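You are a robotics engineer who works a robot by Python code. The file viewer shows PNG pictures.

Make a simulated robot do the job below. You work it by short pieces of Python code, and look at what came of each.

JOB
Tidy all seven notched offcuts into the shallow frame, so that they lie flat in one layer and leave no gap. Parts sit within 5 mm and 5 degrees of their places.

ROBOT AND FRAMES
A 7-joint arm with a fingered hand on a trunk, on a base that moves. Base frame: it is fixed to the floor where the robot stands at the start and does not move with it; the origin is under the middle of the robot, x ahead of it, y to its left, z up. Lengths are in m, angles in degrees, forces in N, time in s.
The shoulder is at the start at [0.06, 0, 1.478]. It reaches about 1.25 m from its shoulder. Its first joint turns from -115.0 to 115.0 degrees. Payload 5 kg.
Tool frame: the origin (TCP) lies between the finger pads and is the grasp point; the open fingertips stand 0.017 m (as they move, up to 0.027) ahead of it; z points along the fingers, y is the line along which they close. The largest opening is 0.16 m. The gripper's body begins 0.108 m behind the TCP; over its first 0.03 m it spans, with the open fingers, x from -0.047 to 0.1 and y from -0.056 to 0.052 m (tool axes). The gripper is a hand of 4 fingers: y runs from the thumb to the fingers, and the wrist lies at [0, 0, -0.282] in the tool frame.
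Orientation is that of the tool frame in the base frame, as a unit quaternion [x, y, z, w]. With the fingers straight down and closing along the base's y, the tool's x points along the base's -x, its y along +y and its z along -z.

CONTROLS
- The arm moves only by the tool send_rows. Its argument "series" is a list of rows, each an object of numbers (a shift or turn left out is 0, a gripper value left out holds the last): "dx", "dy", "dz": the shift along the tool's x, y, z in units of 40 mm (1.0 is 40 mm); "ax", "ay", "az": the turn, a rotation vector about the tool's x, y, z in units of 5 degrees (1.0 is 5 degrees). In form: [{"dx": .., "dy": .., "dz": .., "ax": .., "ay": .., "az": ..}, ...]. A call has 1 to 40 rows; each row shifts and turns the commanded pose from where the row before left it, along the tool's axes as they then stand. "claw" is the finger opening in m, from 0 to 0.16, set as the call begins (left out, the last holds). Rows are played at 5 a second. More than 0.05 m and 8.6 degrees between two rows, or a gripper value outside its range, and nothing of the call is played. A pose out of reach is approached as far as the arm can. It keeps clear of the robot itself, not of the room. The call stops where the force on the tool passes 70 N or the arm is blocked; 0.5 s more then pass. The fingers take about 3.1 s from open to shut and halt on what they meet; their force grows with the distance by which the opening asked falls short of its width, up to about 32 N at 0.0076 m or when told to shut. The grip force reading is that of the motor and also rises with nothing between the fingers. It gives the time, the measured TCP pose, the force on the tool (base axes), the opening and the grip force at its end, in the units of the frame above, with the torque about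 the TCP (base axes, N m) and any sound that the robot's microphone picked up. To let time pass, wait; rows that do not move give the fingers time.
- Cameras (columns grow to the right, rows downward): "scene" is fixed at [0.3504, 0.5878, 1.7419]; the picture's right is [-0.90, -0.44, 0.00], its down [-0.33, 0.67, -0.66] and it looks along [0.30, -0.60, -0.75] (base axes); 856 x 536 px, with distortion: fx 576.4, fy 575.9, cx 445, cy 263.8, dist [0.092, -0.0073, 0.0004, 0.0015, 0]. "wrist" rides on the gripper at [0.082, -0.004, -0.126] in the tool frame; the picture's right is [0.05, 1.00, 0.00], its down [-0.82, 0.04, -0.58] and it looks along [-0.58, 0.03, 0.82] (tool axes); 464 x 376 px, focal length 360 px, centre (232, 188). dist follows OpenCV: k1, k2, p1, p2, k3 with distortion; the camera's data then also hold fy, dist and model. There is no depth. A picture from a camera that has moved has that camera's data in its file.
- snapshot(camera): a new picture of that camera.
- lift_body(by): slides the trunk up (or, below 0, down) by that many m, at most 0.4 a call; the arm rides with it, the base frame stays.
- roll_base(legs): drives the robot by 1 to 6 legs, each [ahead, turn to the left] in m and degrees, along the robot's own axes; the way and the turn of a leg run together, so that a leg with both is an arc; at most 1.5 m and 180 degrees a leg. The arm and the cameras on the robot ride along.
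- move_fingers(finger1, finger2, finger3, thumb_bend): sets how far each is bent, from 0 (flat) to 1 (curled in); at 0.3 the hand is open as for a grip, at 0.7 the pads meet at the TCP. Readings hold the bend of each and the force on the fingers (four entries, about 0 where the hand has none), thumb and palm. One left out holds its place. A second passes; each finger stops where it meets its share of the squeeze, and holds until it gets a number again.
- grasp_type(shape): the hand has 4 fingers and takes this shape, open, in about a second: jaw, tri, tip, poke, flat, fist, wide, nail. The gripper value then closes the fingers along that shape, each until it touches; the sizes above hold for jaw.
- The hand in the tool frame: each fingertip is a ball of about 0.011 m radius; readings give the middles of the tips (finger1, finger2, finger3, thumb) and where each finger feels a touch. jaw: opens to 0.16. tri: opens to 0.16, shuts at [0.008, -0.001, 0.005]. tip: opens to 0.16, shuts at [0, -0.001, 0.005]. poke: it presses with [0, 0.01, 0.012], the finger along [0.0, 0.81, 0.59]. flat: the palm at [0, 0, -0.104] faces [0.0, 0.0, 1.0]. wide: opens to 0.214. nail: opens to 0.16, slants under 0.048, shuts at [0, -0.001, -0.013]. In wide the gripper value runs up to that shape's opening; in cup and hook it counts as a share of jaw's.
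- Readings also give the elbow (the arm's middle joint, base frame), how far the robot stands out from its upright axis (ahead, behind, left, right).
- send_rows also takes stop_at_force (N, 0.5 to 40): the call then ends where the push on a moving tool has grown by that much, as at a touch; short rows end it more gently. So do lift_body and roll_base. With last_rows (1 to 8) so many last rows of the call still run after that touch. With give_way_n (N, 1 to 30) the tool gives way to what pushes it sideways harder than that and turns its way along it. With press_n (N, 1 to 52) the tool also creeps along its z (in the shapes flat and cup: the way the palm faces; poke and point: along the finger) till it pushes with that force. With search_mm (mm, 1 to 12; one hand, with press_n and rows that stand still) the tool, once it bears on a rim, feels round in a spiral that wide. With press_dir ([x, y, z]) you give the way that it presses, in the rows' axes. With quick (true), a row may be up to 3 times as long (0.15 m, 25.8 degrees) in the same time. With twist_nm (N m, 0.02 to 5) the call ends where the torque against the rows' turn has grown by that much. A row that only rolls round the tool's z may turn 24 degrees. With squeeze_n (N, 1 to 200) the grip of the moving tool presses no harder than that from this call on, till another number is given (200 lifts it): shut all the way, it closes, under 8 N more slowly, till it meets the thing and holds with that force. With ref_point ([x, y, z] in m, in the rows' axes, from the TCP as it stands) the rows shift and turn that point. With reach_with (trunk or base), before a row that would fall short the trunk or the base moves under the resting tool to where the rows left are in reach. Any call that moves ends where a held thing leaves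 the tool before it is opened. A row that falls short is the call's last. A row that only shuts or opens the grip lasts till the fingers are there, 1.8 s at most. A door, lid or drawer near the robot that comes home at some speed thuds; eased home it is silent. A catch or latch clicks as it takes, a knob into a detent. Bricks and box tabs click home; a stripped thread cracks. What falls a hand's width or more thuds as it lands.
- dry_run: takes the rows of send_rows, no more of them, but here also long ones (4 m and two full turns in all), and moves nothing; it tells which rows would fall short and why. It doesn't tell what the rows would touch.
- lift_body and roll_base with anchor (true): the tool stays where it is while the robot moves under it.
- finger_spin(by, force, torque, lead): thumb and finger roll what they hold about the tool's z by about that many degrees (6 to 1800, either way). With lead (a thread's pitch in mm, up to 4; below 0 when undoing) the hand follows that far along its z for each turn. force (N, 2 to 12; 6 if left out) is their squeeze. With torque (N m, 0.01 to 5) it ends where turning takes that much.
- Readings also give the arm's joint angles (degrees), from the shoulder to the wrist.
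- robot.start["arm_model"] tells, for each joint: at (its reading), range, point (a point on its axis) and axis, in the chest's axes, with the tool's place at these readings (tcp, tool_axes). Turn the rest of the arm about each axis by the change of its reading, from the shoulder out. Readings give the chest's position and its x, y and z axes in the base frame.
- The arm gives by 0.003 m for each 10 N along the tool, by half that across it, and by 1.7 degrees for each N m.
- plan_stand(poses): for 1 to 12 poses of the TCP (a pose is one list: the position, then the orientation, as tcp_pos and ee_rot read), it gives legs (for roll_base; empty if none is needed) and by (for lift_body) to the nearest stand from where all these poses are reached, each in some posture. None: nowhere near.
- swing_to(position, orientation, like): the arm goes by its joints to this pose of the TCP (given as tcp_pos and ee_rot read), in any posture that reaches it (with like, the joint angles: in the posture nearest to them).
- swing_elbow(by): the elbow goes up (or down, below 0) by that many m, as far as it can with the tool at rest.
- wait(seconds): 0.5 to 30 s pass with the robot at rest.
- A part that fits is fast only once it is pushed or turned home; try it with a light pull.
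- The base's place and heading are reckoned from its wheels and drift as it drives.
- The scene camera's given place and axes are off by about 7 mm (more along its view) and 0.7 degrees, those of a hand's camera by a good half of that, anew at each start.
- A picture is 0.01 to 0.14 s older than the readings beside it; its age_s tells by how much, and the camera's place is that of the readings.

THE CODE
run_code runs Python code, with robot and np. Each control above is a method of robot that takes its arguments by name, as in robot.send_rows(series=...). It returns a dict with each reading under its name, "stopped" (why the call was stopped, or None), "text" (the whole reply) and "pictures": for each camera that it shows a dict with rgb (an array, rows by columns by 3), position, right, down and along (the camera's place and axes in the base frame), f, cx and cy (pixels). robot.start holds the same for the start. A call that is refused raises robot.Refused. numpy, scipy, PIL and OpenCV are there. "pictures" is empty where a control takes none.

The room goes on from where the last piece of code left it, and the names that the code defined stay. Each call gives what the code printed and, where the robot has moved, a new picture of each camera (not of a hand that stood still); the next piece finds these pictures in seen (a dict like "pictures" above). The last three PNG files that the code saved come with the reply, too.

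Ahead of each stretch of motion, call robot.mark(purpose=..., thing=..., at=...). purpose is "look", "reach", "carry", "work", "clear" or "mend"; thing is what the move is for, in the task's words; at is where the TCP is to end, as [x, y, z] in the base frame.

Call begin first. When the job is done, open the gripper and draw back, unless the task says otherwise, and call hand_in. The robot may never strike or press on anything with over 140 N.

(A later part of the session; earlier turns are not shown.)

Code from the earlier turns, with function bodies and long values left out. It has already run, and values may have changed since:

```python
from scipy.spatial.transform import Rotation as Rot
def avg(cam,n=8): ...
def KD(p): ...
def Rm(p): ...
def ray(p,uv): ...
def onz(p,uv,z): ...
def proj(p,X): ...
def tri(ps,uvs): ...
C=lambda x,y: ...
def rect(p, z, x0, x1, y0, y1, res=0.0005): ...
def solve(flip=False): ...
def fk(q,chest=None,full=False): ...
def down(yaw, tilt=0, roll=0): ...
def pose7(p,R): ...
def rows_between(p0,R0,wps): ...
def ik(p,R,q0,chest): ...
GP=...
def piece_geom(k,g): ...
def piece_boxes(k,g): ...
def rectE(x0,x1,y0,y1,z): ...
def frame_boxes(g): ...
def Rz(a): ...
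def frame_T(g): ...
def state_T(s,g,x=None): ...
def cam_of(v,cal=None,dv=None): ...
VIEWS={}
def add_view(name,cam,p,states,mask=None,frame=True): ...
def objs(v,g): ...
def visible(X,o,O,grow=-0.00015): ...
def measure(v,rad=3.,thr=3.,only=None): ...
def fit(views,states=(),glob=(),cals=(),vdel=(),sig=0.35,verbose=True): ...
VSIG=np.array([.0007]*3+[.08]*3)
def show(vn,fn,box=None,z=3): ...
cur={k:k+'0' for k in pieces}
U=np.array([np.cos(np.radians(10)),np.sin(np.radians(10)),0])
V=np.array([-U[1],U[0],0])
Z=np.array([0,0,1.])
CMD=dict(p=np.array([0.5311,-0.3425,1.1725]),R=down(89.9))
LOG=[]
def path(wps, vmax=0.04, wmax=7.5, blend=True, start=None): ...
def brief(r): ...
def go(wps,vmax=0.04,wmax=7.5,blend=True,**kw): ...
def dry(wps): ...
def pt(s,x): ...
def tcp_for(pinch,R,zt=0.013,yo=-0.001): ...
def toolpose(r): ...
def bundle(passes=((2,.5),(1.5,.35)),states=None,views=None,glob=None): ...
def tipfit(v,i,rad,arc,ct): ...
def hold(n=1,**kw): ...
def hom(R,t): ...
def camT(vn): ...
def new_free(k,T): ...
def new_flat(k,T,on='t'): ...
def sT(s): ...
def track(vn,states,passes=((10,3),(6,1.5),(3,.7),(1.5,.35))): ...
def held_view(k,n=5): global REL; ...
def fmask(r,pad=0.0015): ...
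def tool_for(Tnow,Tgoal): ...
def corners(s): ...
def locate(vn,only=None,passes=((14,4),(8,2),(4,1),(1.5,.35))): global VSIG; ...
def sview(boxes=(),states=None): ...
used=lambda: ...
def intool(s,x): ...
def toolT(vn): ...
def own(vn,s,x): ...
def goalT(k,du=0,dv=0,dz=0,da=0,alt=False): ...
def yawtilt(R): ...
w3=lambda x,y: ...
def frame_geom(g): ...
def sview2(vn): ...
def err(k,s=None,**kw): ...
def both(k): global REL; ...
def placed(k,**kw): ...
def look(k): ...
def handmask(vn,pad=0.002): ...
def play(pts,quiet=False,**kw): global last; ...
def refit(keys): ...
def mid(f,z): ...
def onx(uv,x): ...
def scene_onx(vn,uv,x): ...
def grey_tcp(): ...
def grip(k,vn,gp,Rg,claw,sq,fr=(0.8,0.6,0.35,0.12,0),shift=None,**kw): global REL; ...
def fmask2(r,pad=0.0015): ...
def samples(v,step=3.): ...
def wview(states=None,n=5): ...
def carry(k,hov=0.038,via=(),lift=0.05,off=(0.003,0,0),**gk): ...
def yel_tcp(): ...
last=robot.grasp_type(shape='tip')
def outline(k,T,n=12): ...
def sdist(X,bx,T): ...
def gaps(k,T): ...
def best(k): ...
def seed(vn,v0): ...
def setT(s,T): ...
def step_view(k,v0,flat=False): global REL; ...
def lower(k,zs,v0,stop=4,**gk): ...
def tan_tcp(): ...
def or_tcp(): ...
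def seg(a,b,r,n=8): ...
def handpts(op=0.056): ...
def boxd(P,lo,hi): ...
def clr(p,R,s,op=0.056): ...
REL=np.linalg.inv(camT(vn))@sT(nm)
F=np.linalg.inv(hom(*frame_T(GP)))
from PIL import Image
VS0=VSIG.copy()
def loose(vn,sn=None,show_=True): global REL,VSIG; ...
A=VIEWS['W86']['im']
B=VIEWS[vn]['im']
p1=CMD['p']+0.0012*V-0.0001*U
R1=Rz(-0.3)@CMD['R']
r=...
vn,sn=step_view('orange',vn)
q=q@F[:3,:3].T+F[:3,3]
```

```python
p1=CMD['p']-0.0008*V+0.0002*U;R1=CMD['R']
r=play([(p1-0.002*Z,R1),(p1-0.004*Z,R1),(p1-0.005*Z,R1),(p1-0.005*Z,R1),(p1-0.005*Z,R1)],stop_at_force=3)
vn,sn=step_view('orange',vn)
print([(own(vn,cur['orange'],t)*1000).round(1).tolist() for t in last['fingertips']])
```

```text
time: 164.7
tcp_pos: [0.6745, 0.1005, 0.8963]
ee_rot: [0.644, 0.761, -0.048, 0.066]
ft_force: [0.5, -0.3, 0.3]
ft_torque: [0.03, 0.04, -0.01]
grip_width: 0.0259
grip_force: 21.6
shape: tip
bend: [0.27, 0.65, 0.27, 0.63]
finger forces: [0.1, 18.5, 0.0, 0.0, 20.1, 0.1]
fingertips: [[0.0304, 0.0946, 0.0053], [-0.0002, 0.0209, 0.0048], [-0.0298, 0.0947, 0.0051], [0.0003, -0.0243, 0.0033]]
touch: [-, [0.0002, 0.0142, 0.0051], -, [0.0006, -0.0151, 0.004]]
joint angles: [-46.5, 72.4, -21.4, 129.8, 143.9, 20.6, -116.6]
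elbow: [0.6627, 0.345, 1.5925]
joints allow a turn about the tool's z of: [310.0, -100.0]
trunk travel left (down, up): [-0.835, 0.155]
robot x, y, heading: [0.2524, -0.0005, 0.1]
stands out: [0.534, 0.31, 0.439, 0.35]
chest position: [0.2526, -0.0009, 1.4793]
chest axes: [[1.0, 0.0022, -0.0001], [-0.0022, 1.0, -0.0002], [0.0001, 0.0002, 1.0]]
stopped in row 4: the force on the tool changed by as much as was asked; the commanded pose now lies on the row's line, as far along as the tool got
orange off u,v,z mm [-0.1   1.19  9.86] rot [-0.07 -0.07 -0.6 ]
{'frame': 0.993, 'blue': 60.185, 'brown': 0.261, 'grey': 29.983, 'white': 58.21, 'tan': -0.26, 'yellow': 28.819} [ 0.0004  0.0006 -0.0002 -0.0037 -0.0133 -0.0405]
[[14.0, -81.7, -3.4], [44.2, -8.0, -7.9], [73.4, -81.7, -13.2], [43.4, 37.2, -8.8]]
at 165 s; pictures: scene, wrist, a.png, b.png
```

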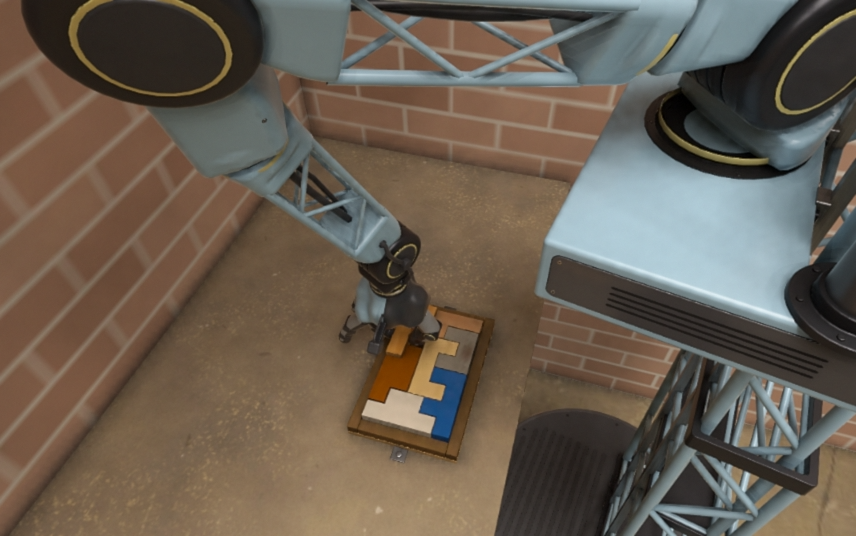

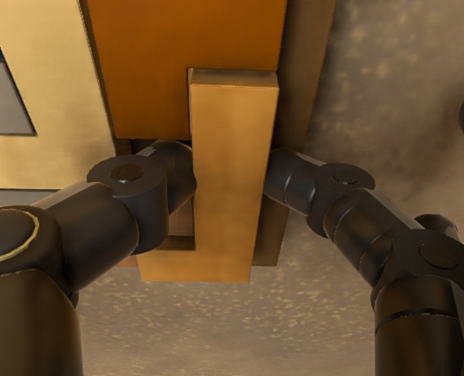

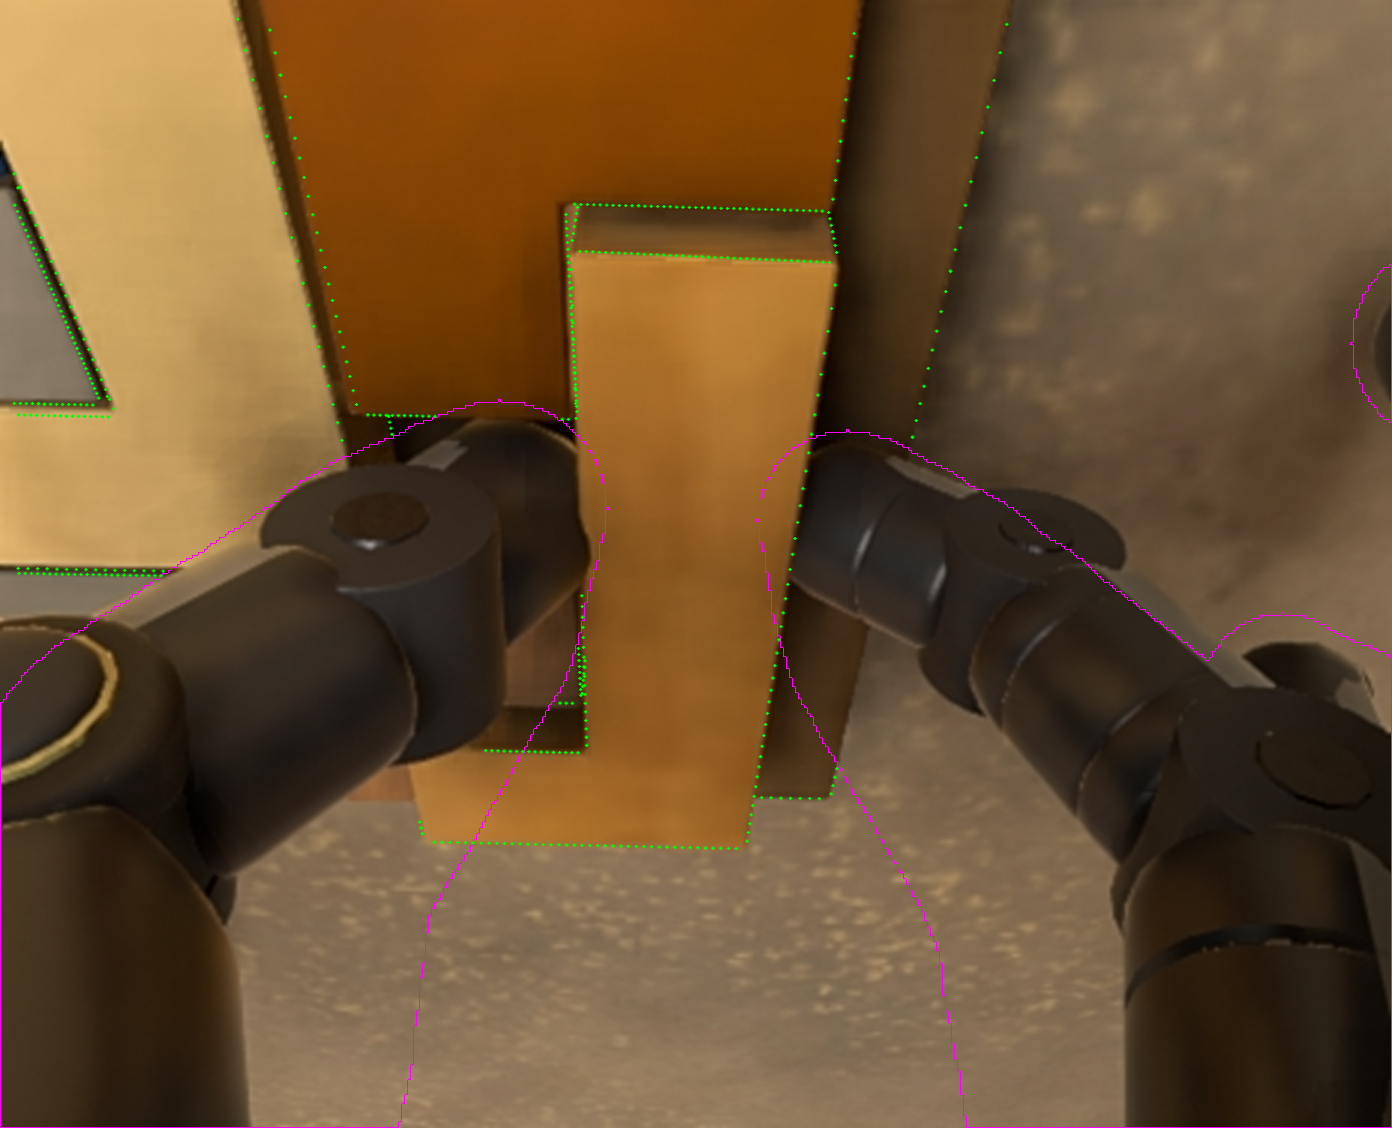

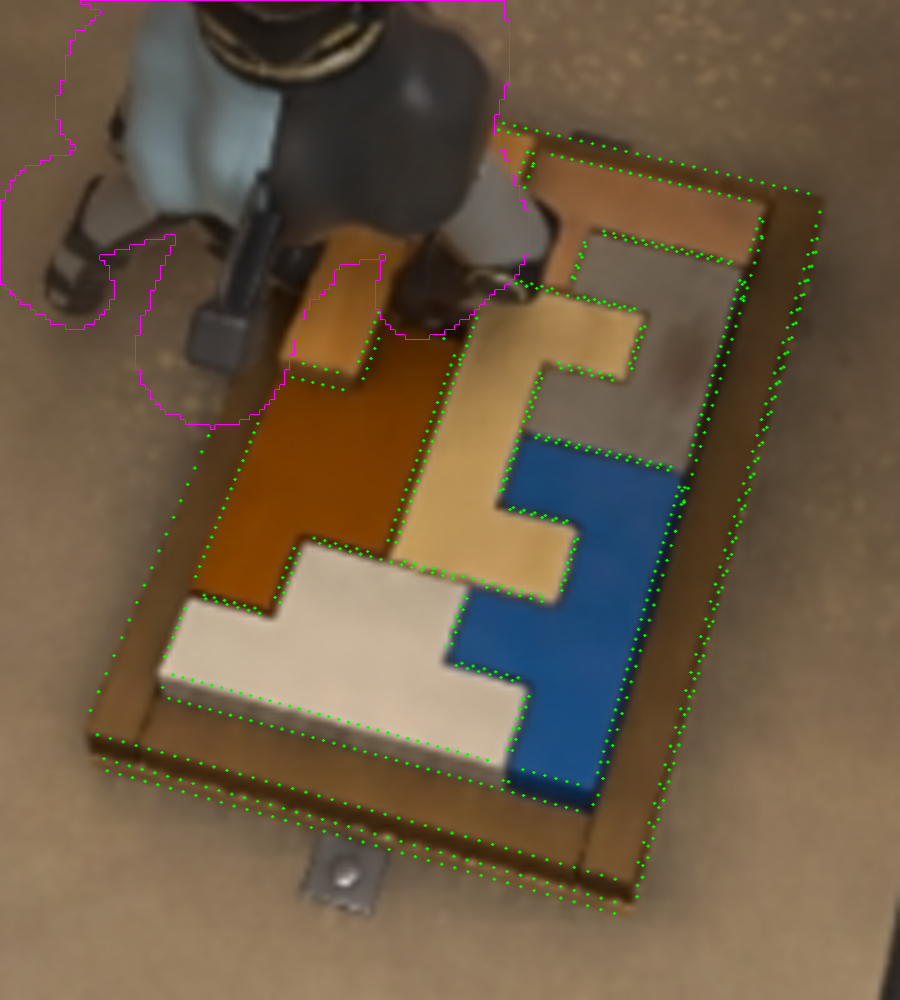

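```python
robot.mark(purpose='clear',thing='orange notched offcut',at=(CMD['p']+0.10*Z).tolist())
r=play([(CMD['p']+0.001*Z,CMD['R'])],claw=0.034)
vn,sn=step_view('orange',vn,flat=True)
print([(own(vn,cur['orange'],t)*1000).round(1).tolist() for t in last['fingertips']])
```

```text
err mm [-1.4 -0.2  1.8] deg [ 0.01  0.18 -0.1 ]
{'stopped': None, 'time': 165.4, 'tcp_pos': [0.6751, 0.0994, 0.8968], 'ft_force': [0.0, 0.3, -0.8], 'ft_torque': [0.01, -0.01, -0.01], 'grip_width': 0.0286, 'grip_force': 0.1, 'joint angles': [-46.6, 72.3, -21.4, 129.9, 143.9, 20.6, -116.6], 'elbow': [0.6574, 0.3467, 1.5919], 'finger forces': [0.1, 1.0, 0.0, 0.0, 1.1, 0.0], 'fingertips': [[0.0304, 0.0946, 0.0053], [-0.0008, 0.0243, 0.0059], [-0.0298, 0.0947, 0.0051], [-0.0003, -0.0252, 0.0035]], 'chest position': [0.2527, -0.0008, 1.4793]}
['touch: [-, [0.0002, 0.0144, 0.0056], -, [0.0, -0.0139, 0.0044]]', "joints allow a turn about the tool's z of: [310.0, -100.0]"]
orange off u,v,z mm [ 2.18 -3.6   0.  ] rot [ 0.    0.   -0.97]
{'frame': -2.127, 'blue': 63.086, 'brown': 3.35, 'grey': 32.458, 'white': 63.126, 'tan': 3.325, 'yellow': 33.175} [-0.0001 -0.      0.0002 -0.0326  0.0212  0.0171]
[[8.7, -79.1, -14.2], [40.1, -9.0, -17.6], [68.1, -79.4, -24.0], [39.5, 40.6, -19.2]]
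at 165 s; pictures: scene, wrist, a.png, b.png
```

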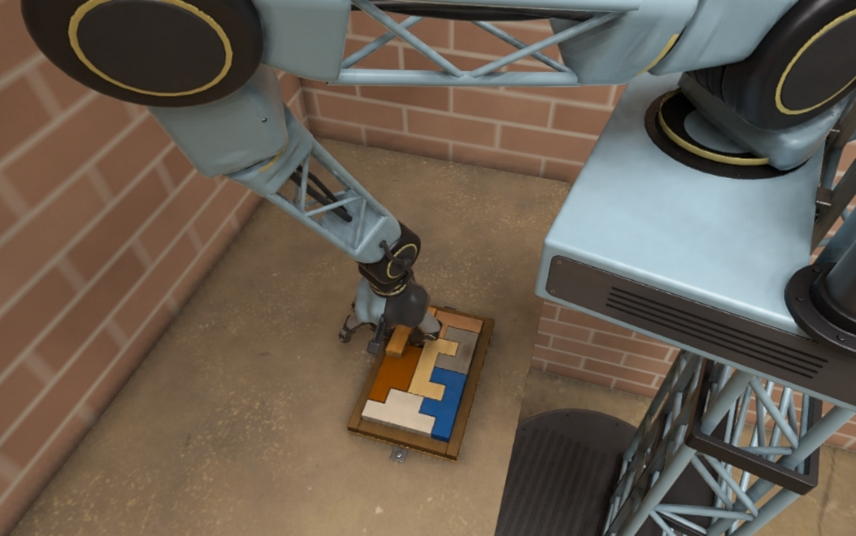

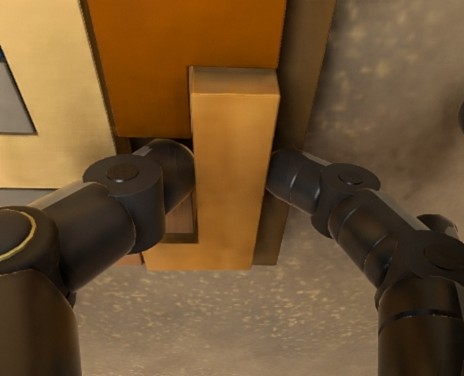

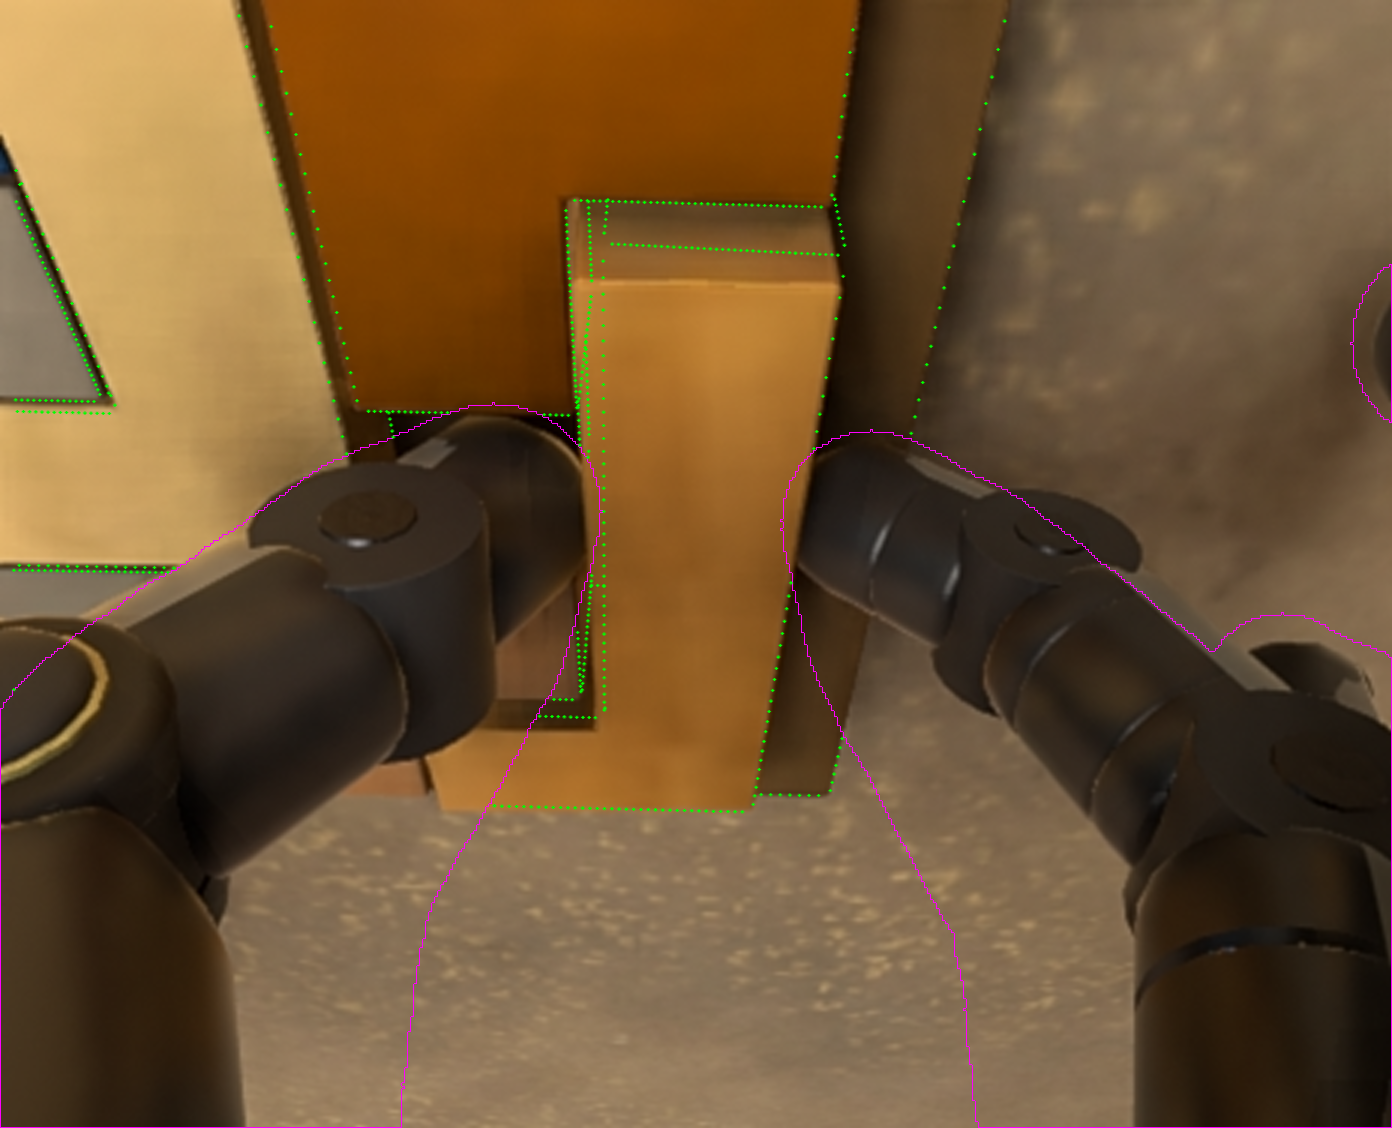

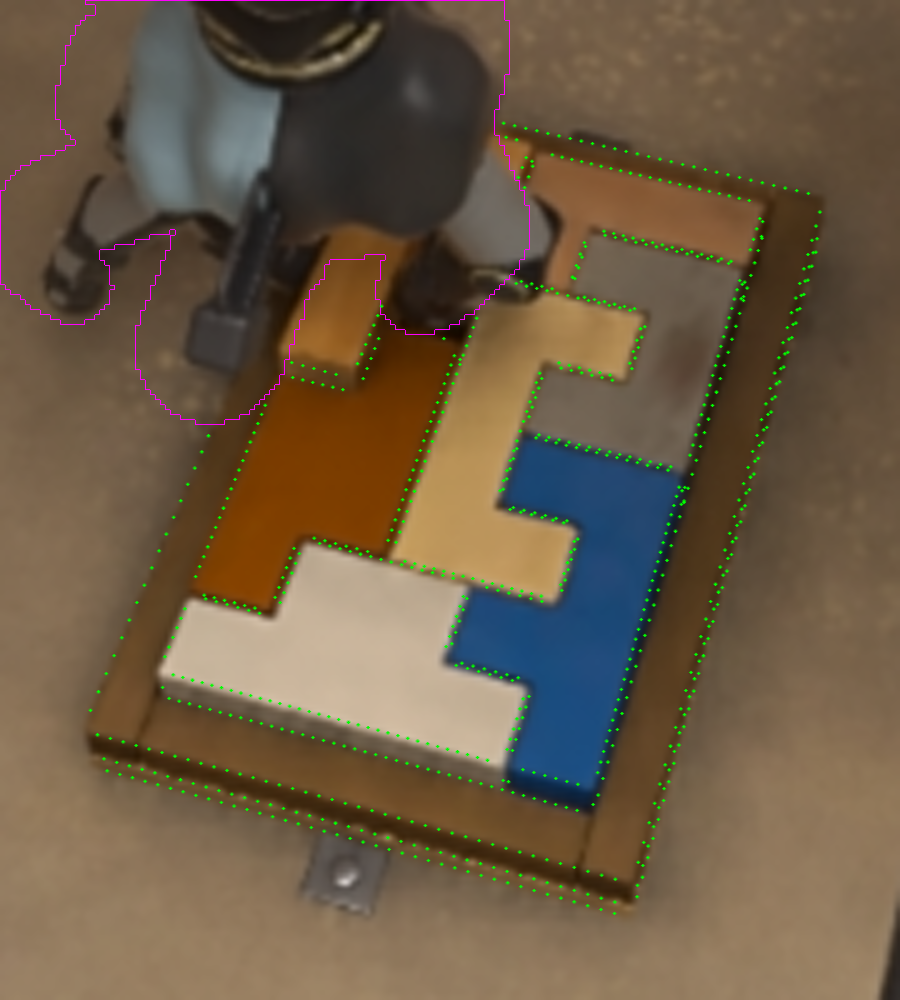

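```python
r=hold(2,claw=0.039)
vn,sn=step_view('orange',vn,flat=True)
print([(own(vn,cur['orange'],t)*1000).round(1).tolist() for t in last['fingertips']])
```

```text
err mm [-1.4  0.   2.2] deg [ 0.01  0.18 -0.1 ]
{'stopped': None, 'time': 166.7, 'tcp_pos': [0.6751, 0.0996, 0.8972], 'ft_force': [-0.5, -0.1, 0.2], 'ft_torque': [0.01, 0.04, -0.03], 'grip_width': 0.0386, 'grip_force': 0.1, 'joint angles': [-46.5, 72.3, -21.4, 129.9, 143.9, 20.5, -116.6], 'elbow': [0.6625, 0.342, 1.5932], 'finger forces': [0.0, 0.1, 0.0, 0.0, 0.8, 0.0], 'fingertips': [[0.0305, 0.1249, -0.0141], [0.0003, 0.0297, 0.0054], [-0.0302, 0.124, -0.0135], [0.0001, -0.0323, 0.0043]], 'chest position': [0.2527, -0.0008, 1.4793]}
['mean force: [0.28, 0.11, 0.26]', 'touch: [-, -, -, [0.0063, -0.038, 0.0148]]', "joints allow a turn about the tool's z of: [310.0, -100.0]"]
orange off u,v,z mm [0.98 0.78 0.  ] rot [ 0.    0.   -0.08]
{'frame': 0.512, 'blue': 60.669, 'brown': 0.738, 'grey': 31.263, 'white': 58.707, 'tan': 0.481, 'yellow': 29.65} [ 0.     -0.0005 -0.0007  0.0211 -0.0225 -0.006 ]
[[11.0, -111.3, -34.0], [43.1, -16.0, -18.3], [71.0, -109.7, -43.2], [42.5, 46.0, -18.5]]
at 167 s; pictures: scene, wrist, a.png, b.png
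```

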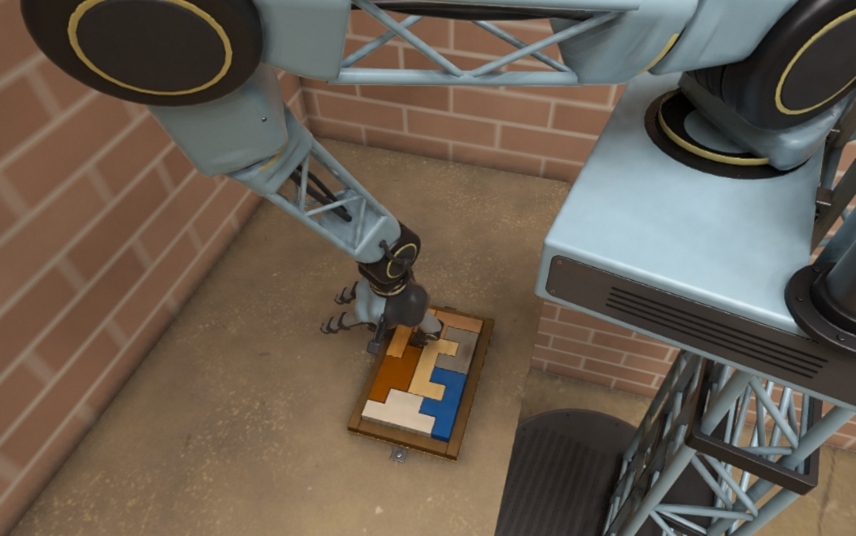

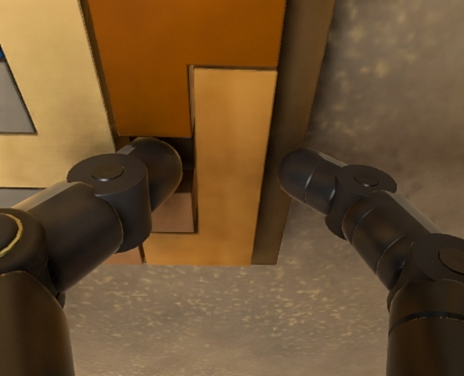

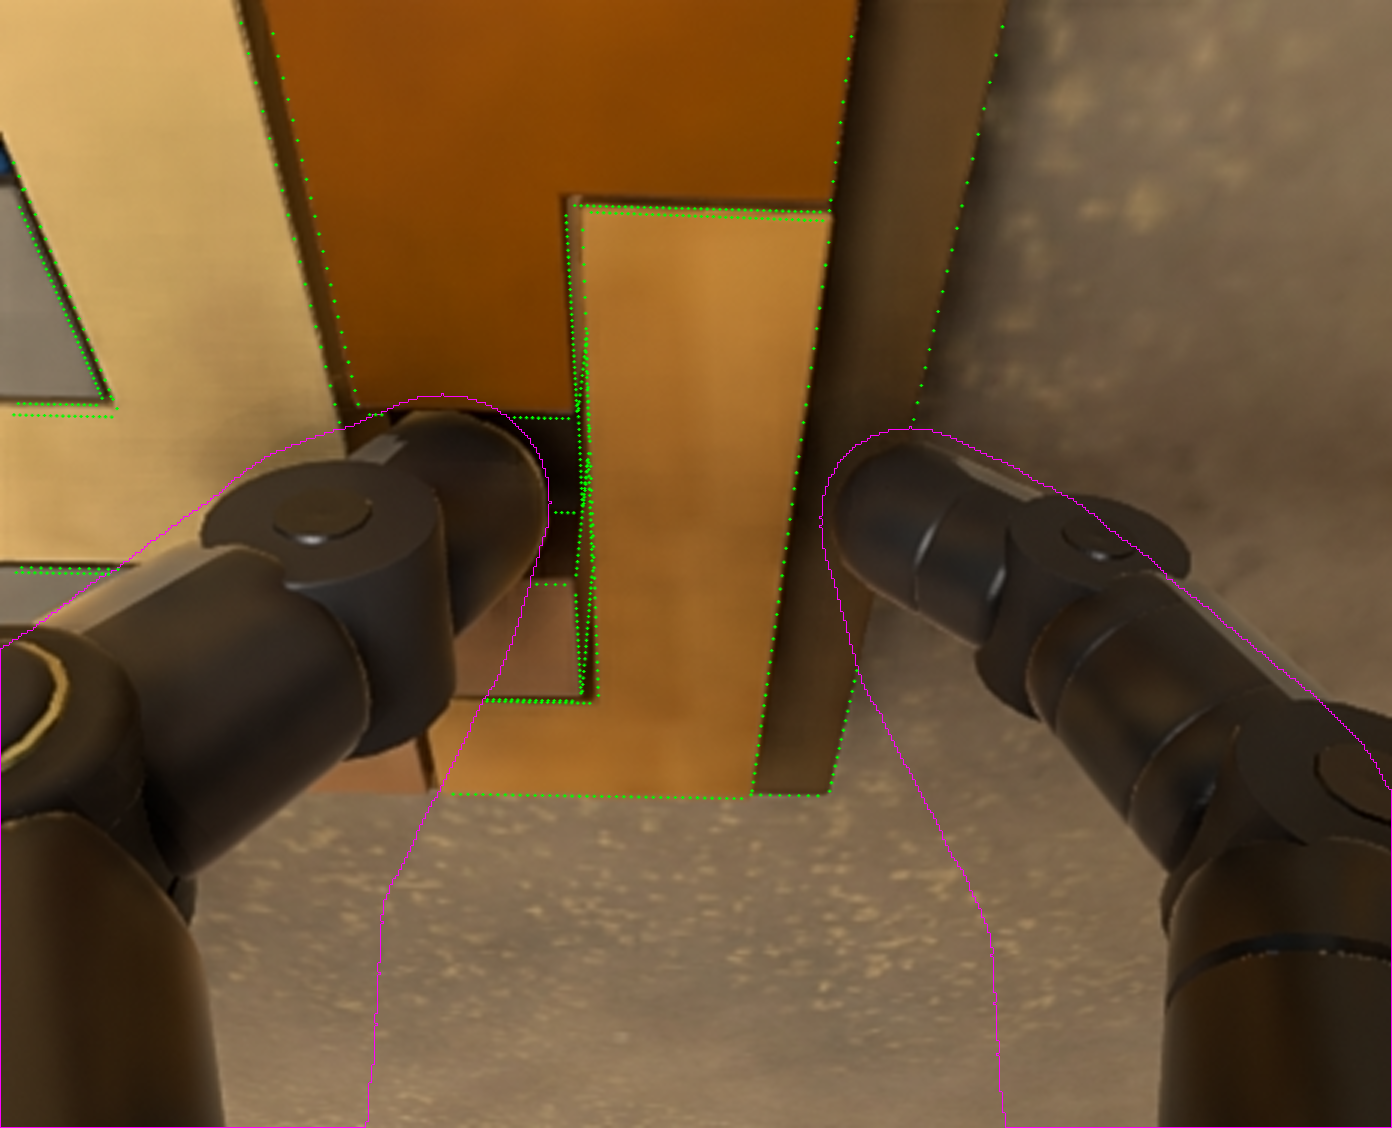

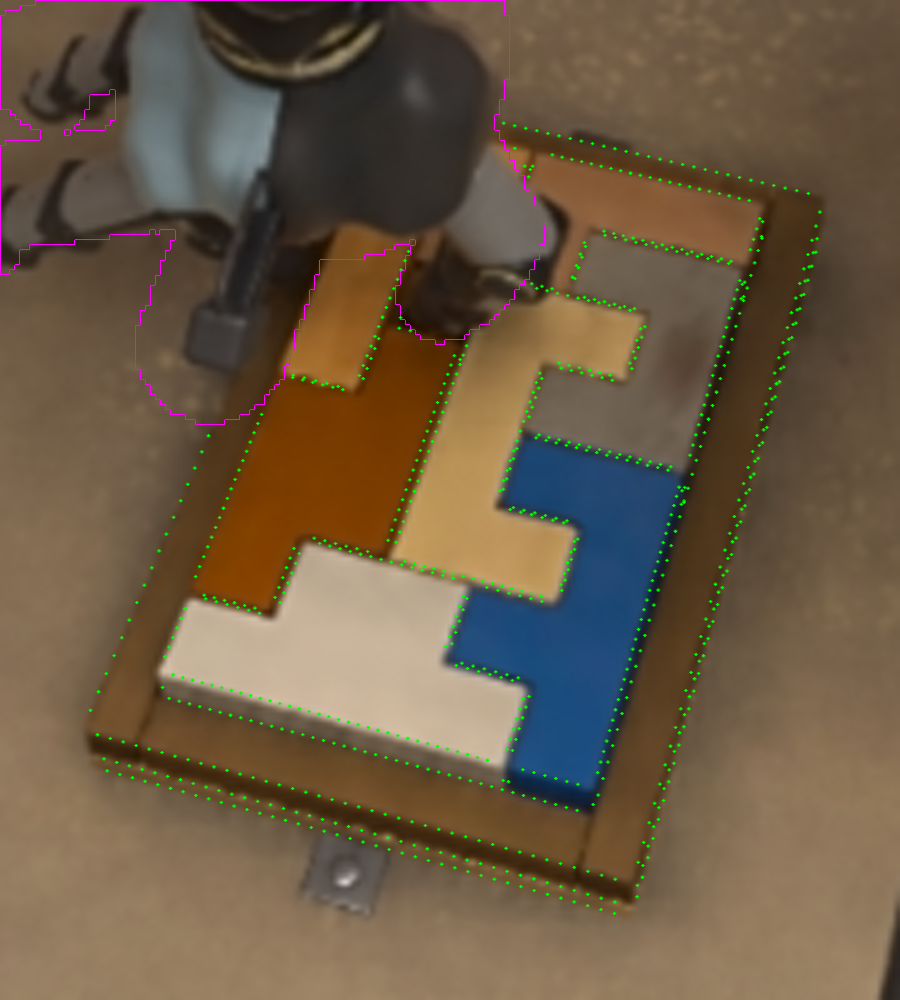

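```python
pe=0.72*U+0.035*V+np.array([0,0,1.075]);Re=down(10,16)
Tc=hom(Re,pe)@np.linalg.inv(hom(CMD['R'],CMD['p']))@camT(vn)
Fm=hom(*frame_T(GP))
for a in (-.073,.073):
    for b in (-.117,.117):
        x=np.linalg.inv(Tc)@Fm@[a,b,0.04,1];print((x[:2]/x[2]*360+[232,188]).round(),end=' ')
robot.mark(purpose='clear',thing='orange notched offcut',at=pe.tolist())
p0=CMD['p'].copy();R0=CMD['R']
r=play([(p0+z*Z-0.0005*V,R0) for z in (0.005,0.018,0.04)],quiet=True)
r=go([(p0+0.09*Z+0.005*U,R0),(pe,Re)],claw=0.16)
```

```text
[ 52. 238.] [ 16. -32.] [200. 243.] [204. -21.] err mm [-2.2 -0.1  2.5] deg [-0.26  0.14 -0.06]
{'stopped': None, 'time': 169.4, 'tcp_pos': [0.7008, 0.1594, 1.0775], 'ft_force': [-0.5, -0.3, 0.2], 'ft_torque': [-0.01, 0.0, -0.02], 'grip_width': 0.1205, 'grip_force': 0.0, 'joint angles': [-24.0, 44.8, -13.1, 137.5, 95.9, 25.2, -91.4], 'elbow': [0.6668, 0.1491, 1.8033], 'finger forces': [0.0, 0.0, 0.1, 0.0, 0.0, 0.0], 'fingertips': [[0.0305, 0.1249, -0.0141], [-0.0003, 0.0748, 0.0078], [-0.0304, 0.1242, -0.0154], [-0.0007, -0.0762, 0.0051]], 'chest position': [0.2525, -0.0007, 1.4796]}
["joints allow a turn about the tool's z of: [340.0, -80.0]"]
at 169 s; pictures: scene, wrist
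```

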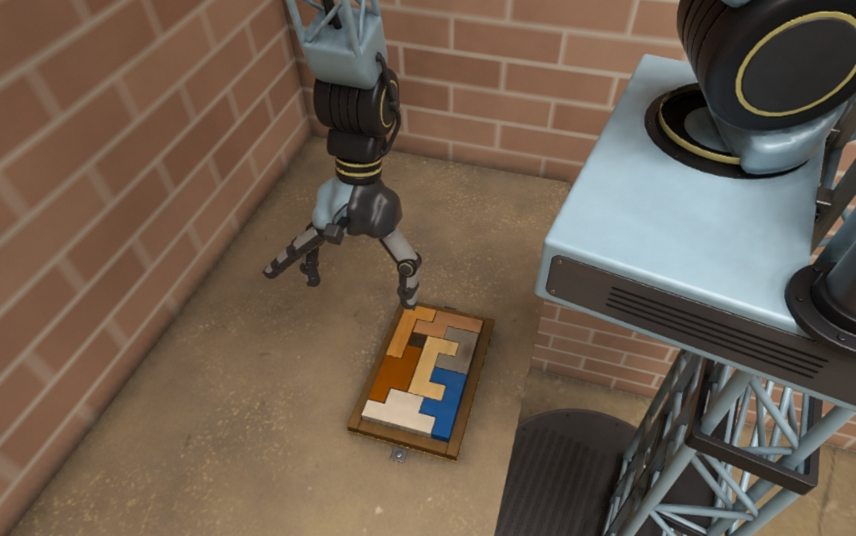

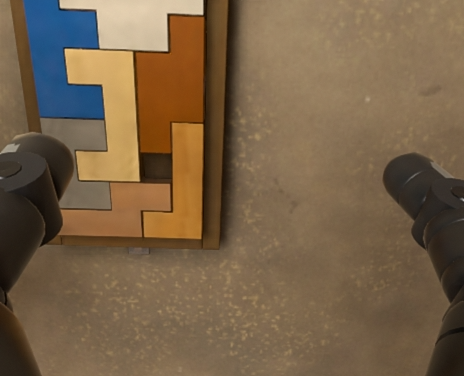

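```python
r=robot.wait(seconds=1.0);print(r['grip_width'],r['finger forces'])
vn=wview(n=8);VIEWS[vn]['states']=list(cur.values());sn=sview2(vn)
for rad,sg in [(3,.8),(2,.5),(1.5,.35)]:
    measure(VIEWS[vn],rad);fit([vn],vdel=[vn],sig=sg,verbose=False)
for it in range(2):
    measure(VIEWS[vn],1.5);measure(VIEWS[sn],1.5);fit([vn,sn],list(cur.values()),vdel=[vn],verbose=it==1)
print('flat fit')
for k_ in cur: err(k_,alt=(k_=='brown'))
show(vn,'a.png');show(sn,'b.png',(330,280,510,480),5)
print('free fit')
flat=dict(cur)
for k_ in flat:
    nm=new_free(k_,sT(flat[k_]))
    for v_ in (vn,sn): VIEWS[v_]['states']=list(cur.values());measure(VIEWS[v_],1.5)
    fit([vn,sn],[nm],verbose=False);err(k_,alt=(k_=='brown'));cur[k_]=flat[k_]
im=np.mean([robot.snapshot(camera='scene')['pictures']['scene']['rgb'].astype(float) for _ in range(6)],0)
Image.fromarray(im[280:480,330:510].astype(np.uint8)).resize((900,1000),Image.BICUBIC).save('c.png')
```

```text
0.1601 [0.1, 0.1, 0.0, 0.0, 0.1, 0.0]
{'W97': (298, 0.11), 'S98': (224, 0.09)}
flat fit
blue off u,v,z mm [-0.79  0.86  0.  ] rot [0.   0.   0.58]
brown off u,v,z mm [-0.02  0.55  0.  ] rot [0.   0.   0.48]
grey off u,v,z mm [-0.09  0.28  0.  ] rot [0.   0.   0.16]
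white off u,v,z mm [-1.07  1.27  0.  ] rot [ 0.    0.   -0.08]
tan off u,v,z mm [-0.57  0.4   0.  ] rot [0.  0.  0.5]
yellow off u,v,z mm [-0.76  0.93  0.  ] rot [0.   0.   0.63]
orange off u,v,z mm [0.43 0.64 0.  ] rot [ 0.    0.   -0.08]
free fit
blue off u,v,z mm [-0.51  1.74  1.22] rot [0.04 4.08 0.53]
brown off u,v,z mm [-0.13  0.49 -0.02] rot [-0.5   0.48  0.31]
grey off u,v,z mm [-0.02  0.29 -0.03] rot [ 0.06 -0.    0.27]
white off u,v,z mm [-1.01  0.8  -0.33] rot [-0.87  0.34 -0.17]
tan off u,v,z mm [-0.41  0.59  0.38] rot [-0.02  0.01  0.46]
yellow off u,v,z mm [-1.16  0.32 -1.58] rot [-2.49 -0.03  1.23]
orange off u,v,z mm [0.5  0.59 0.08] rot [ 0.54 -0.25  0.04]
at 171 s; pictures: scene, wrist, a.png, b.png, c.png
```

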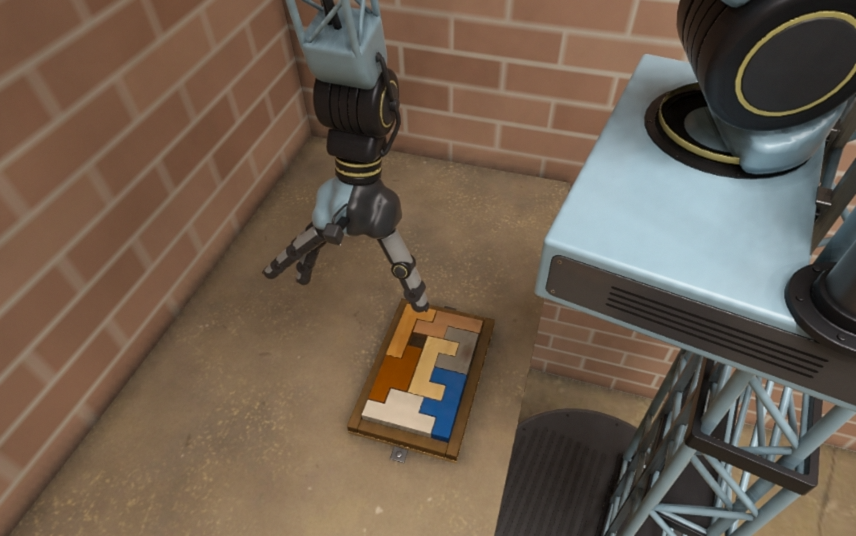

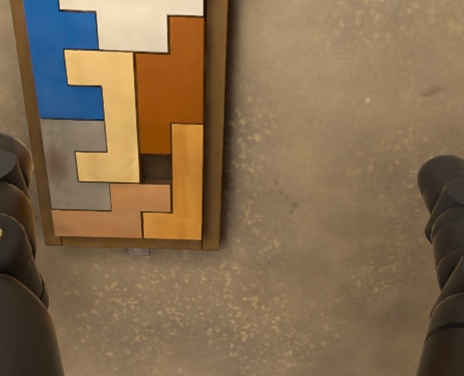

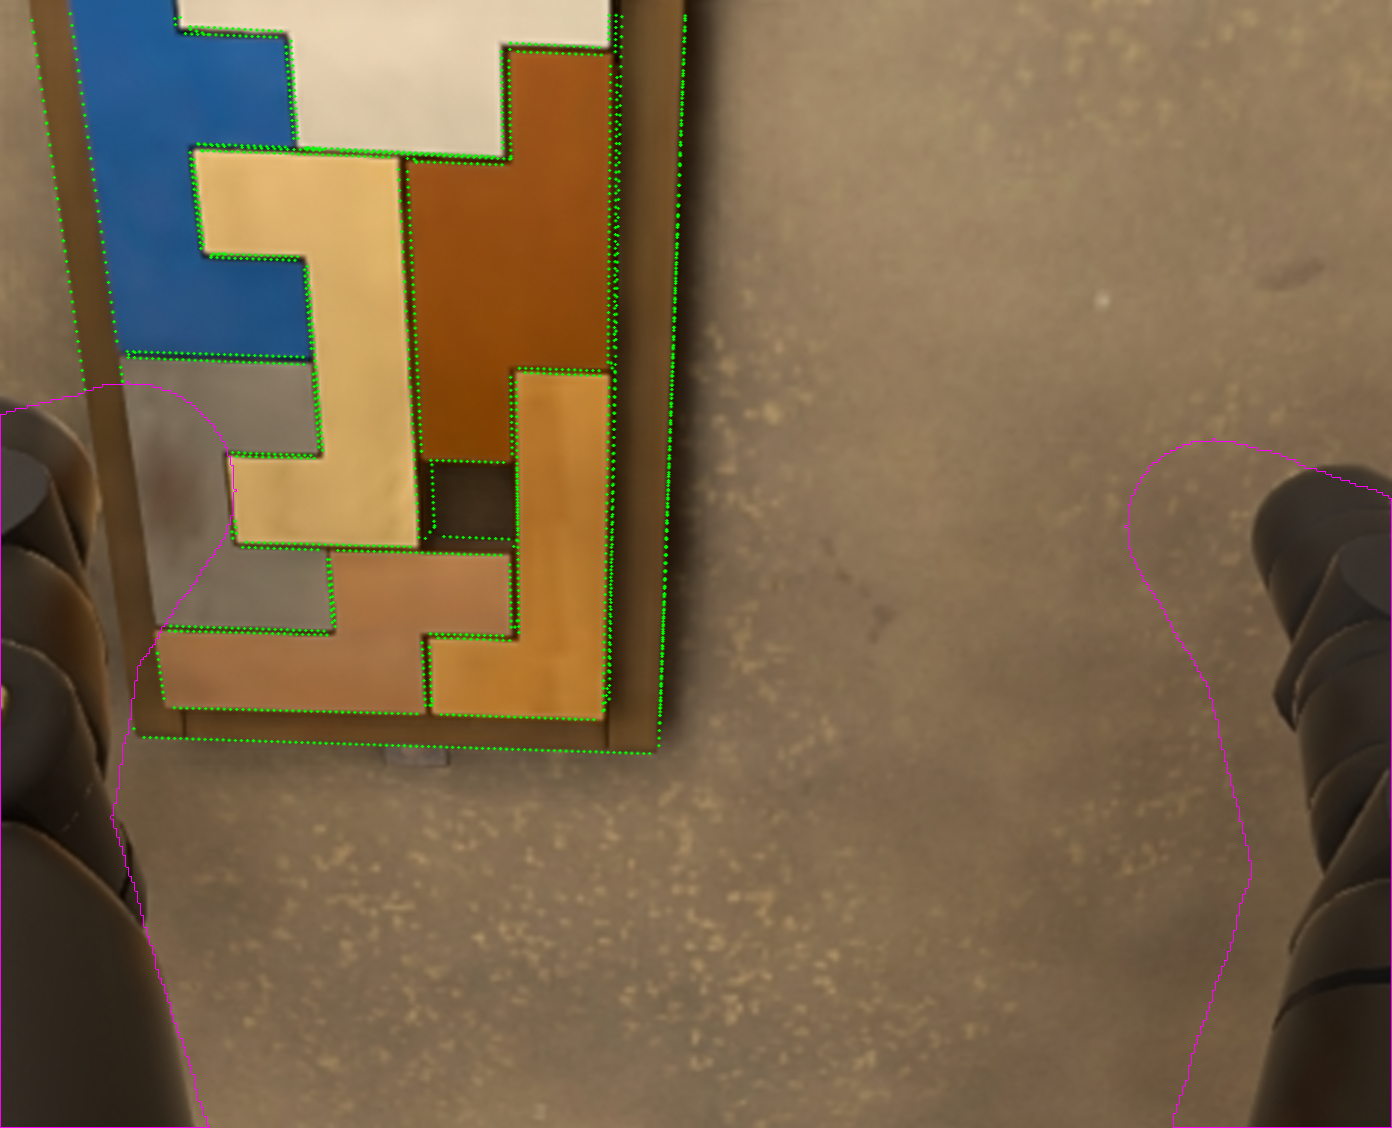

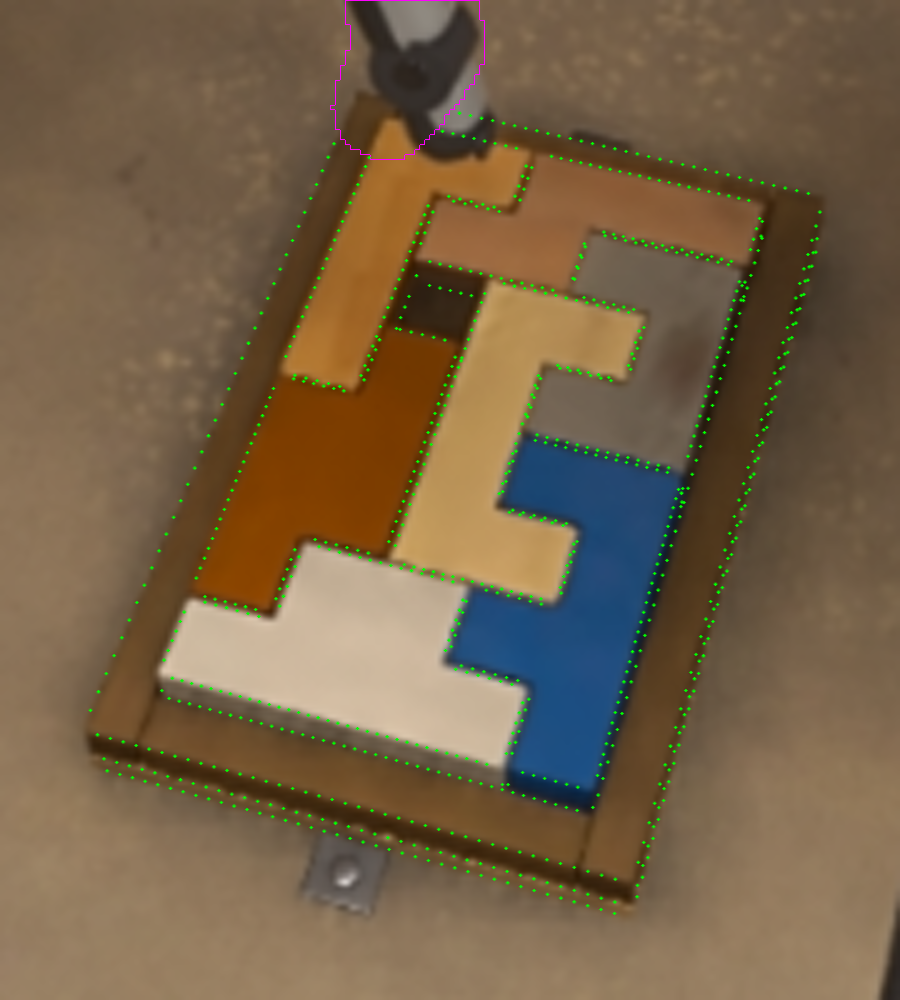

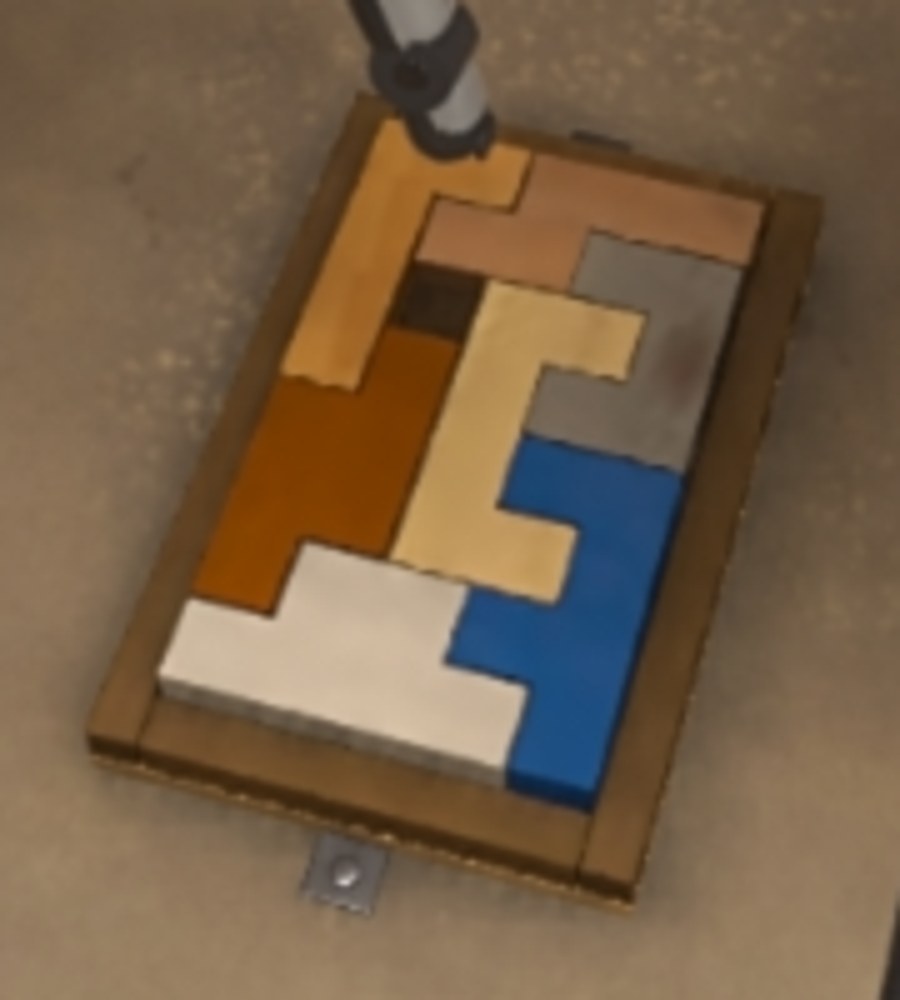

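Request:
hand_in()

```text
Handed in.
```

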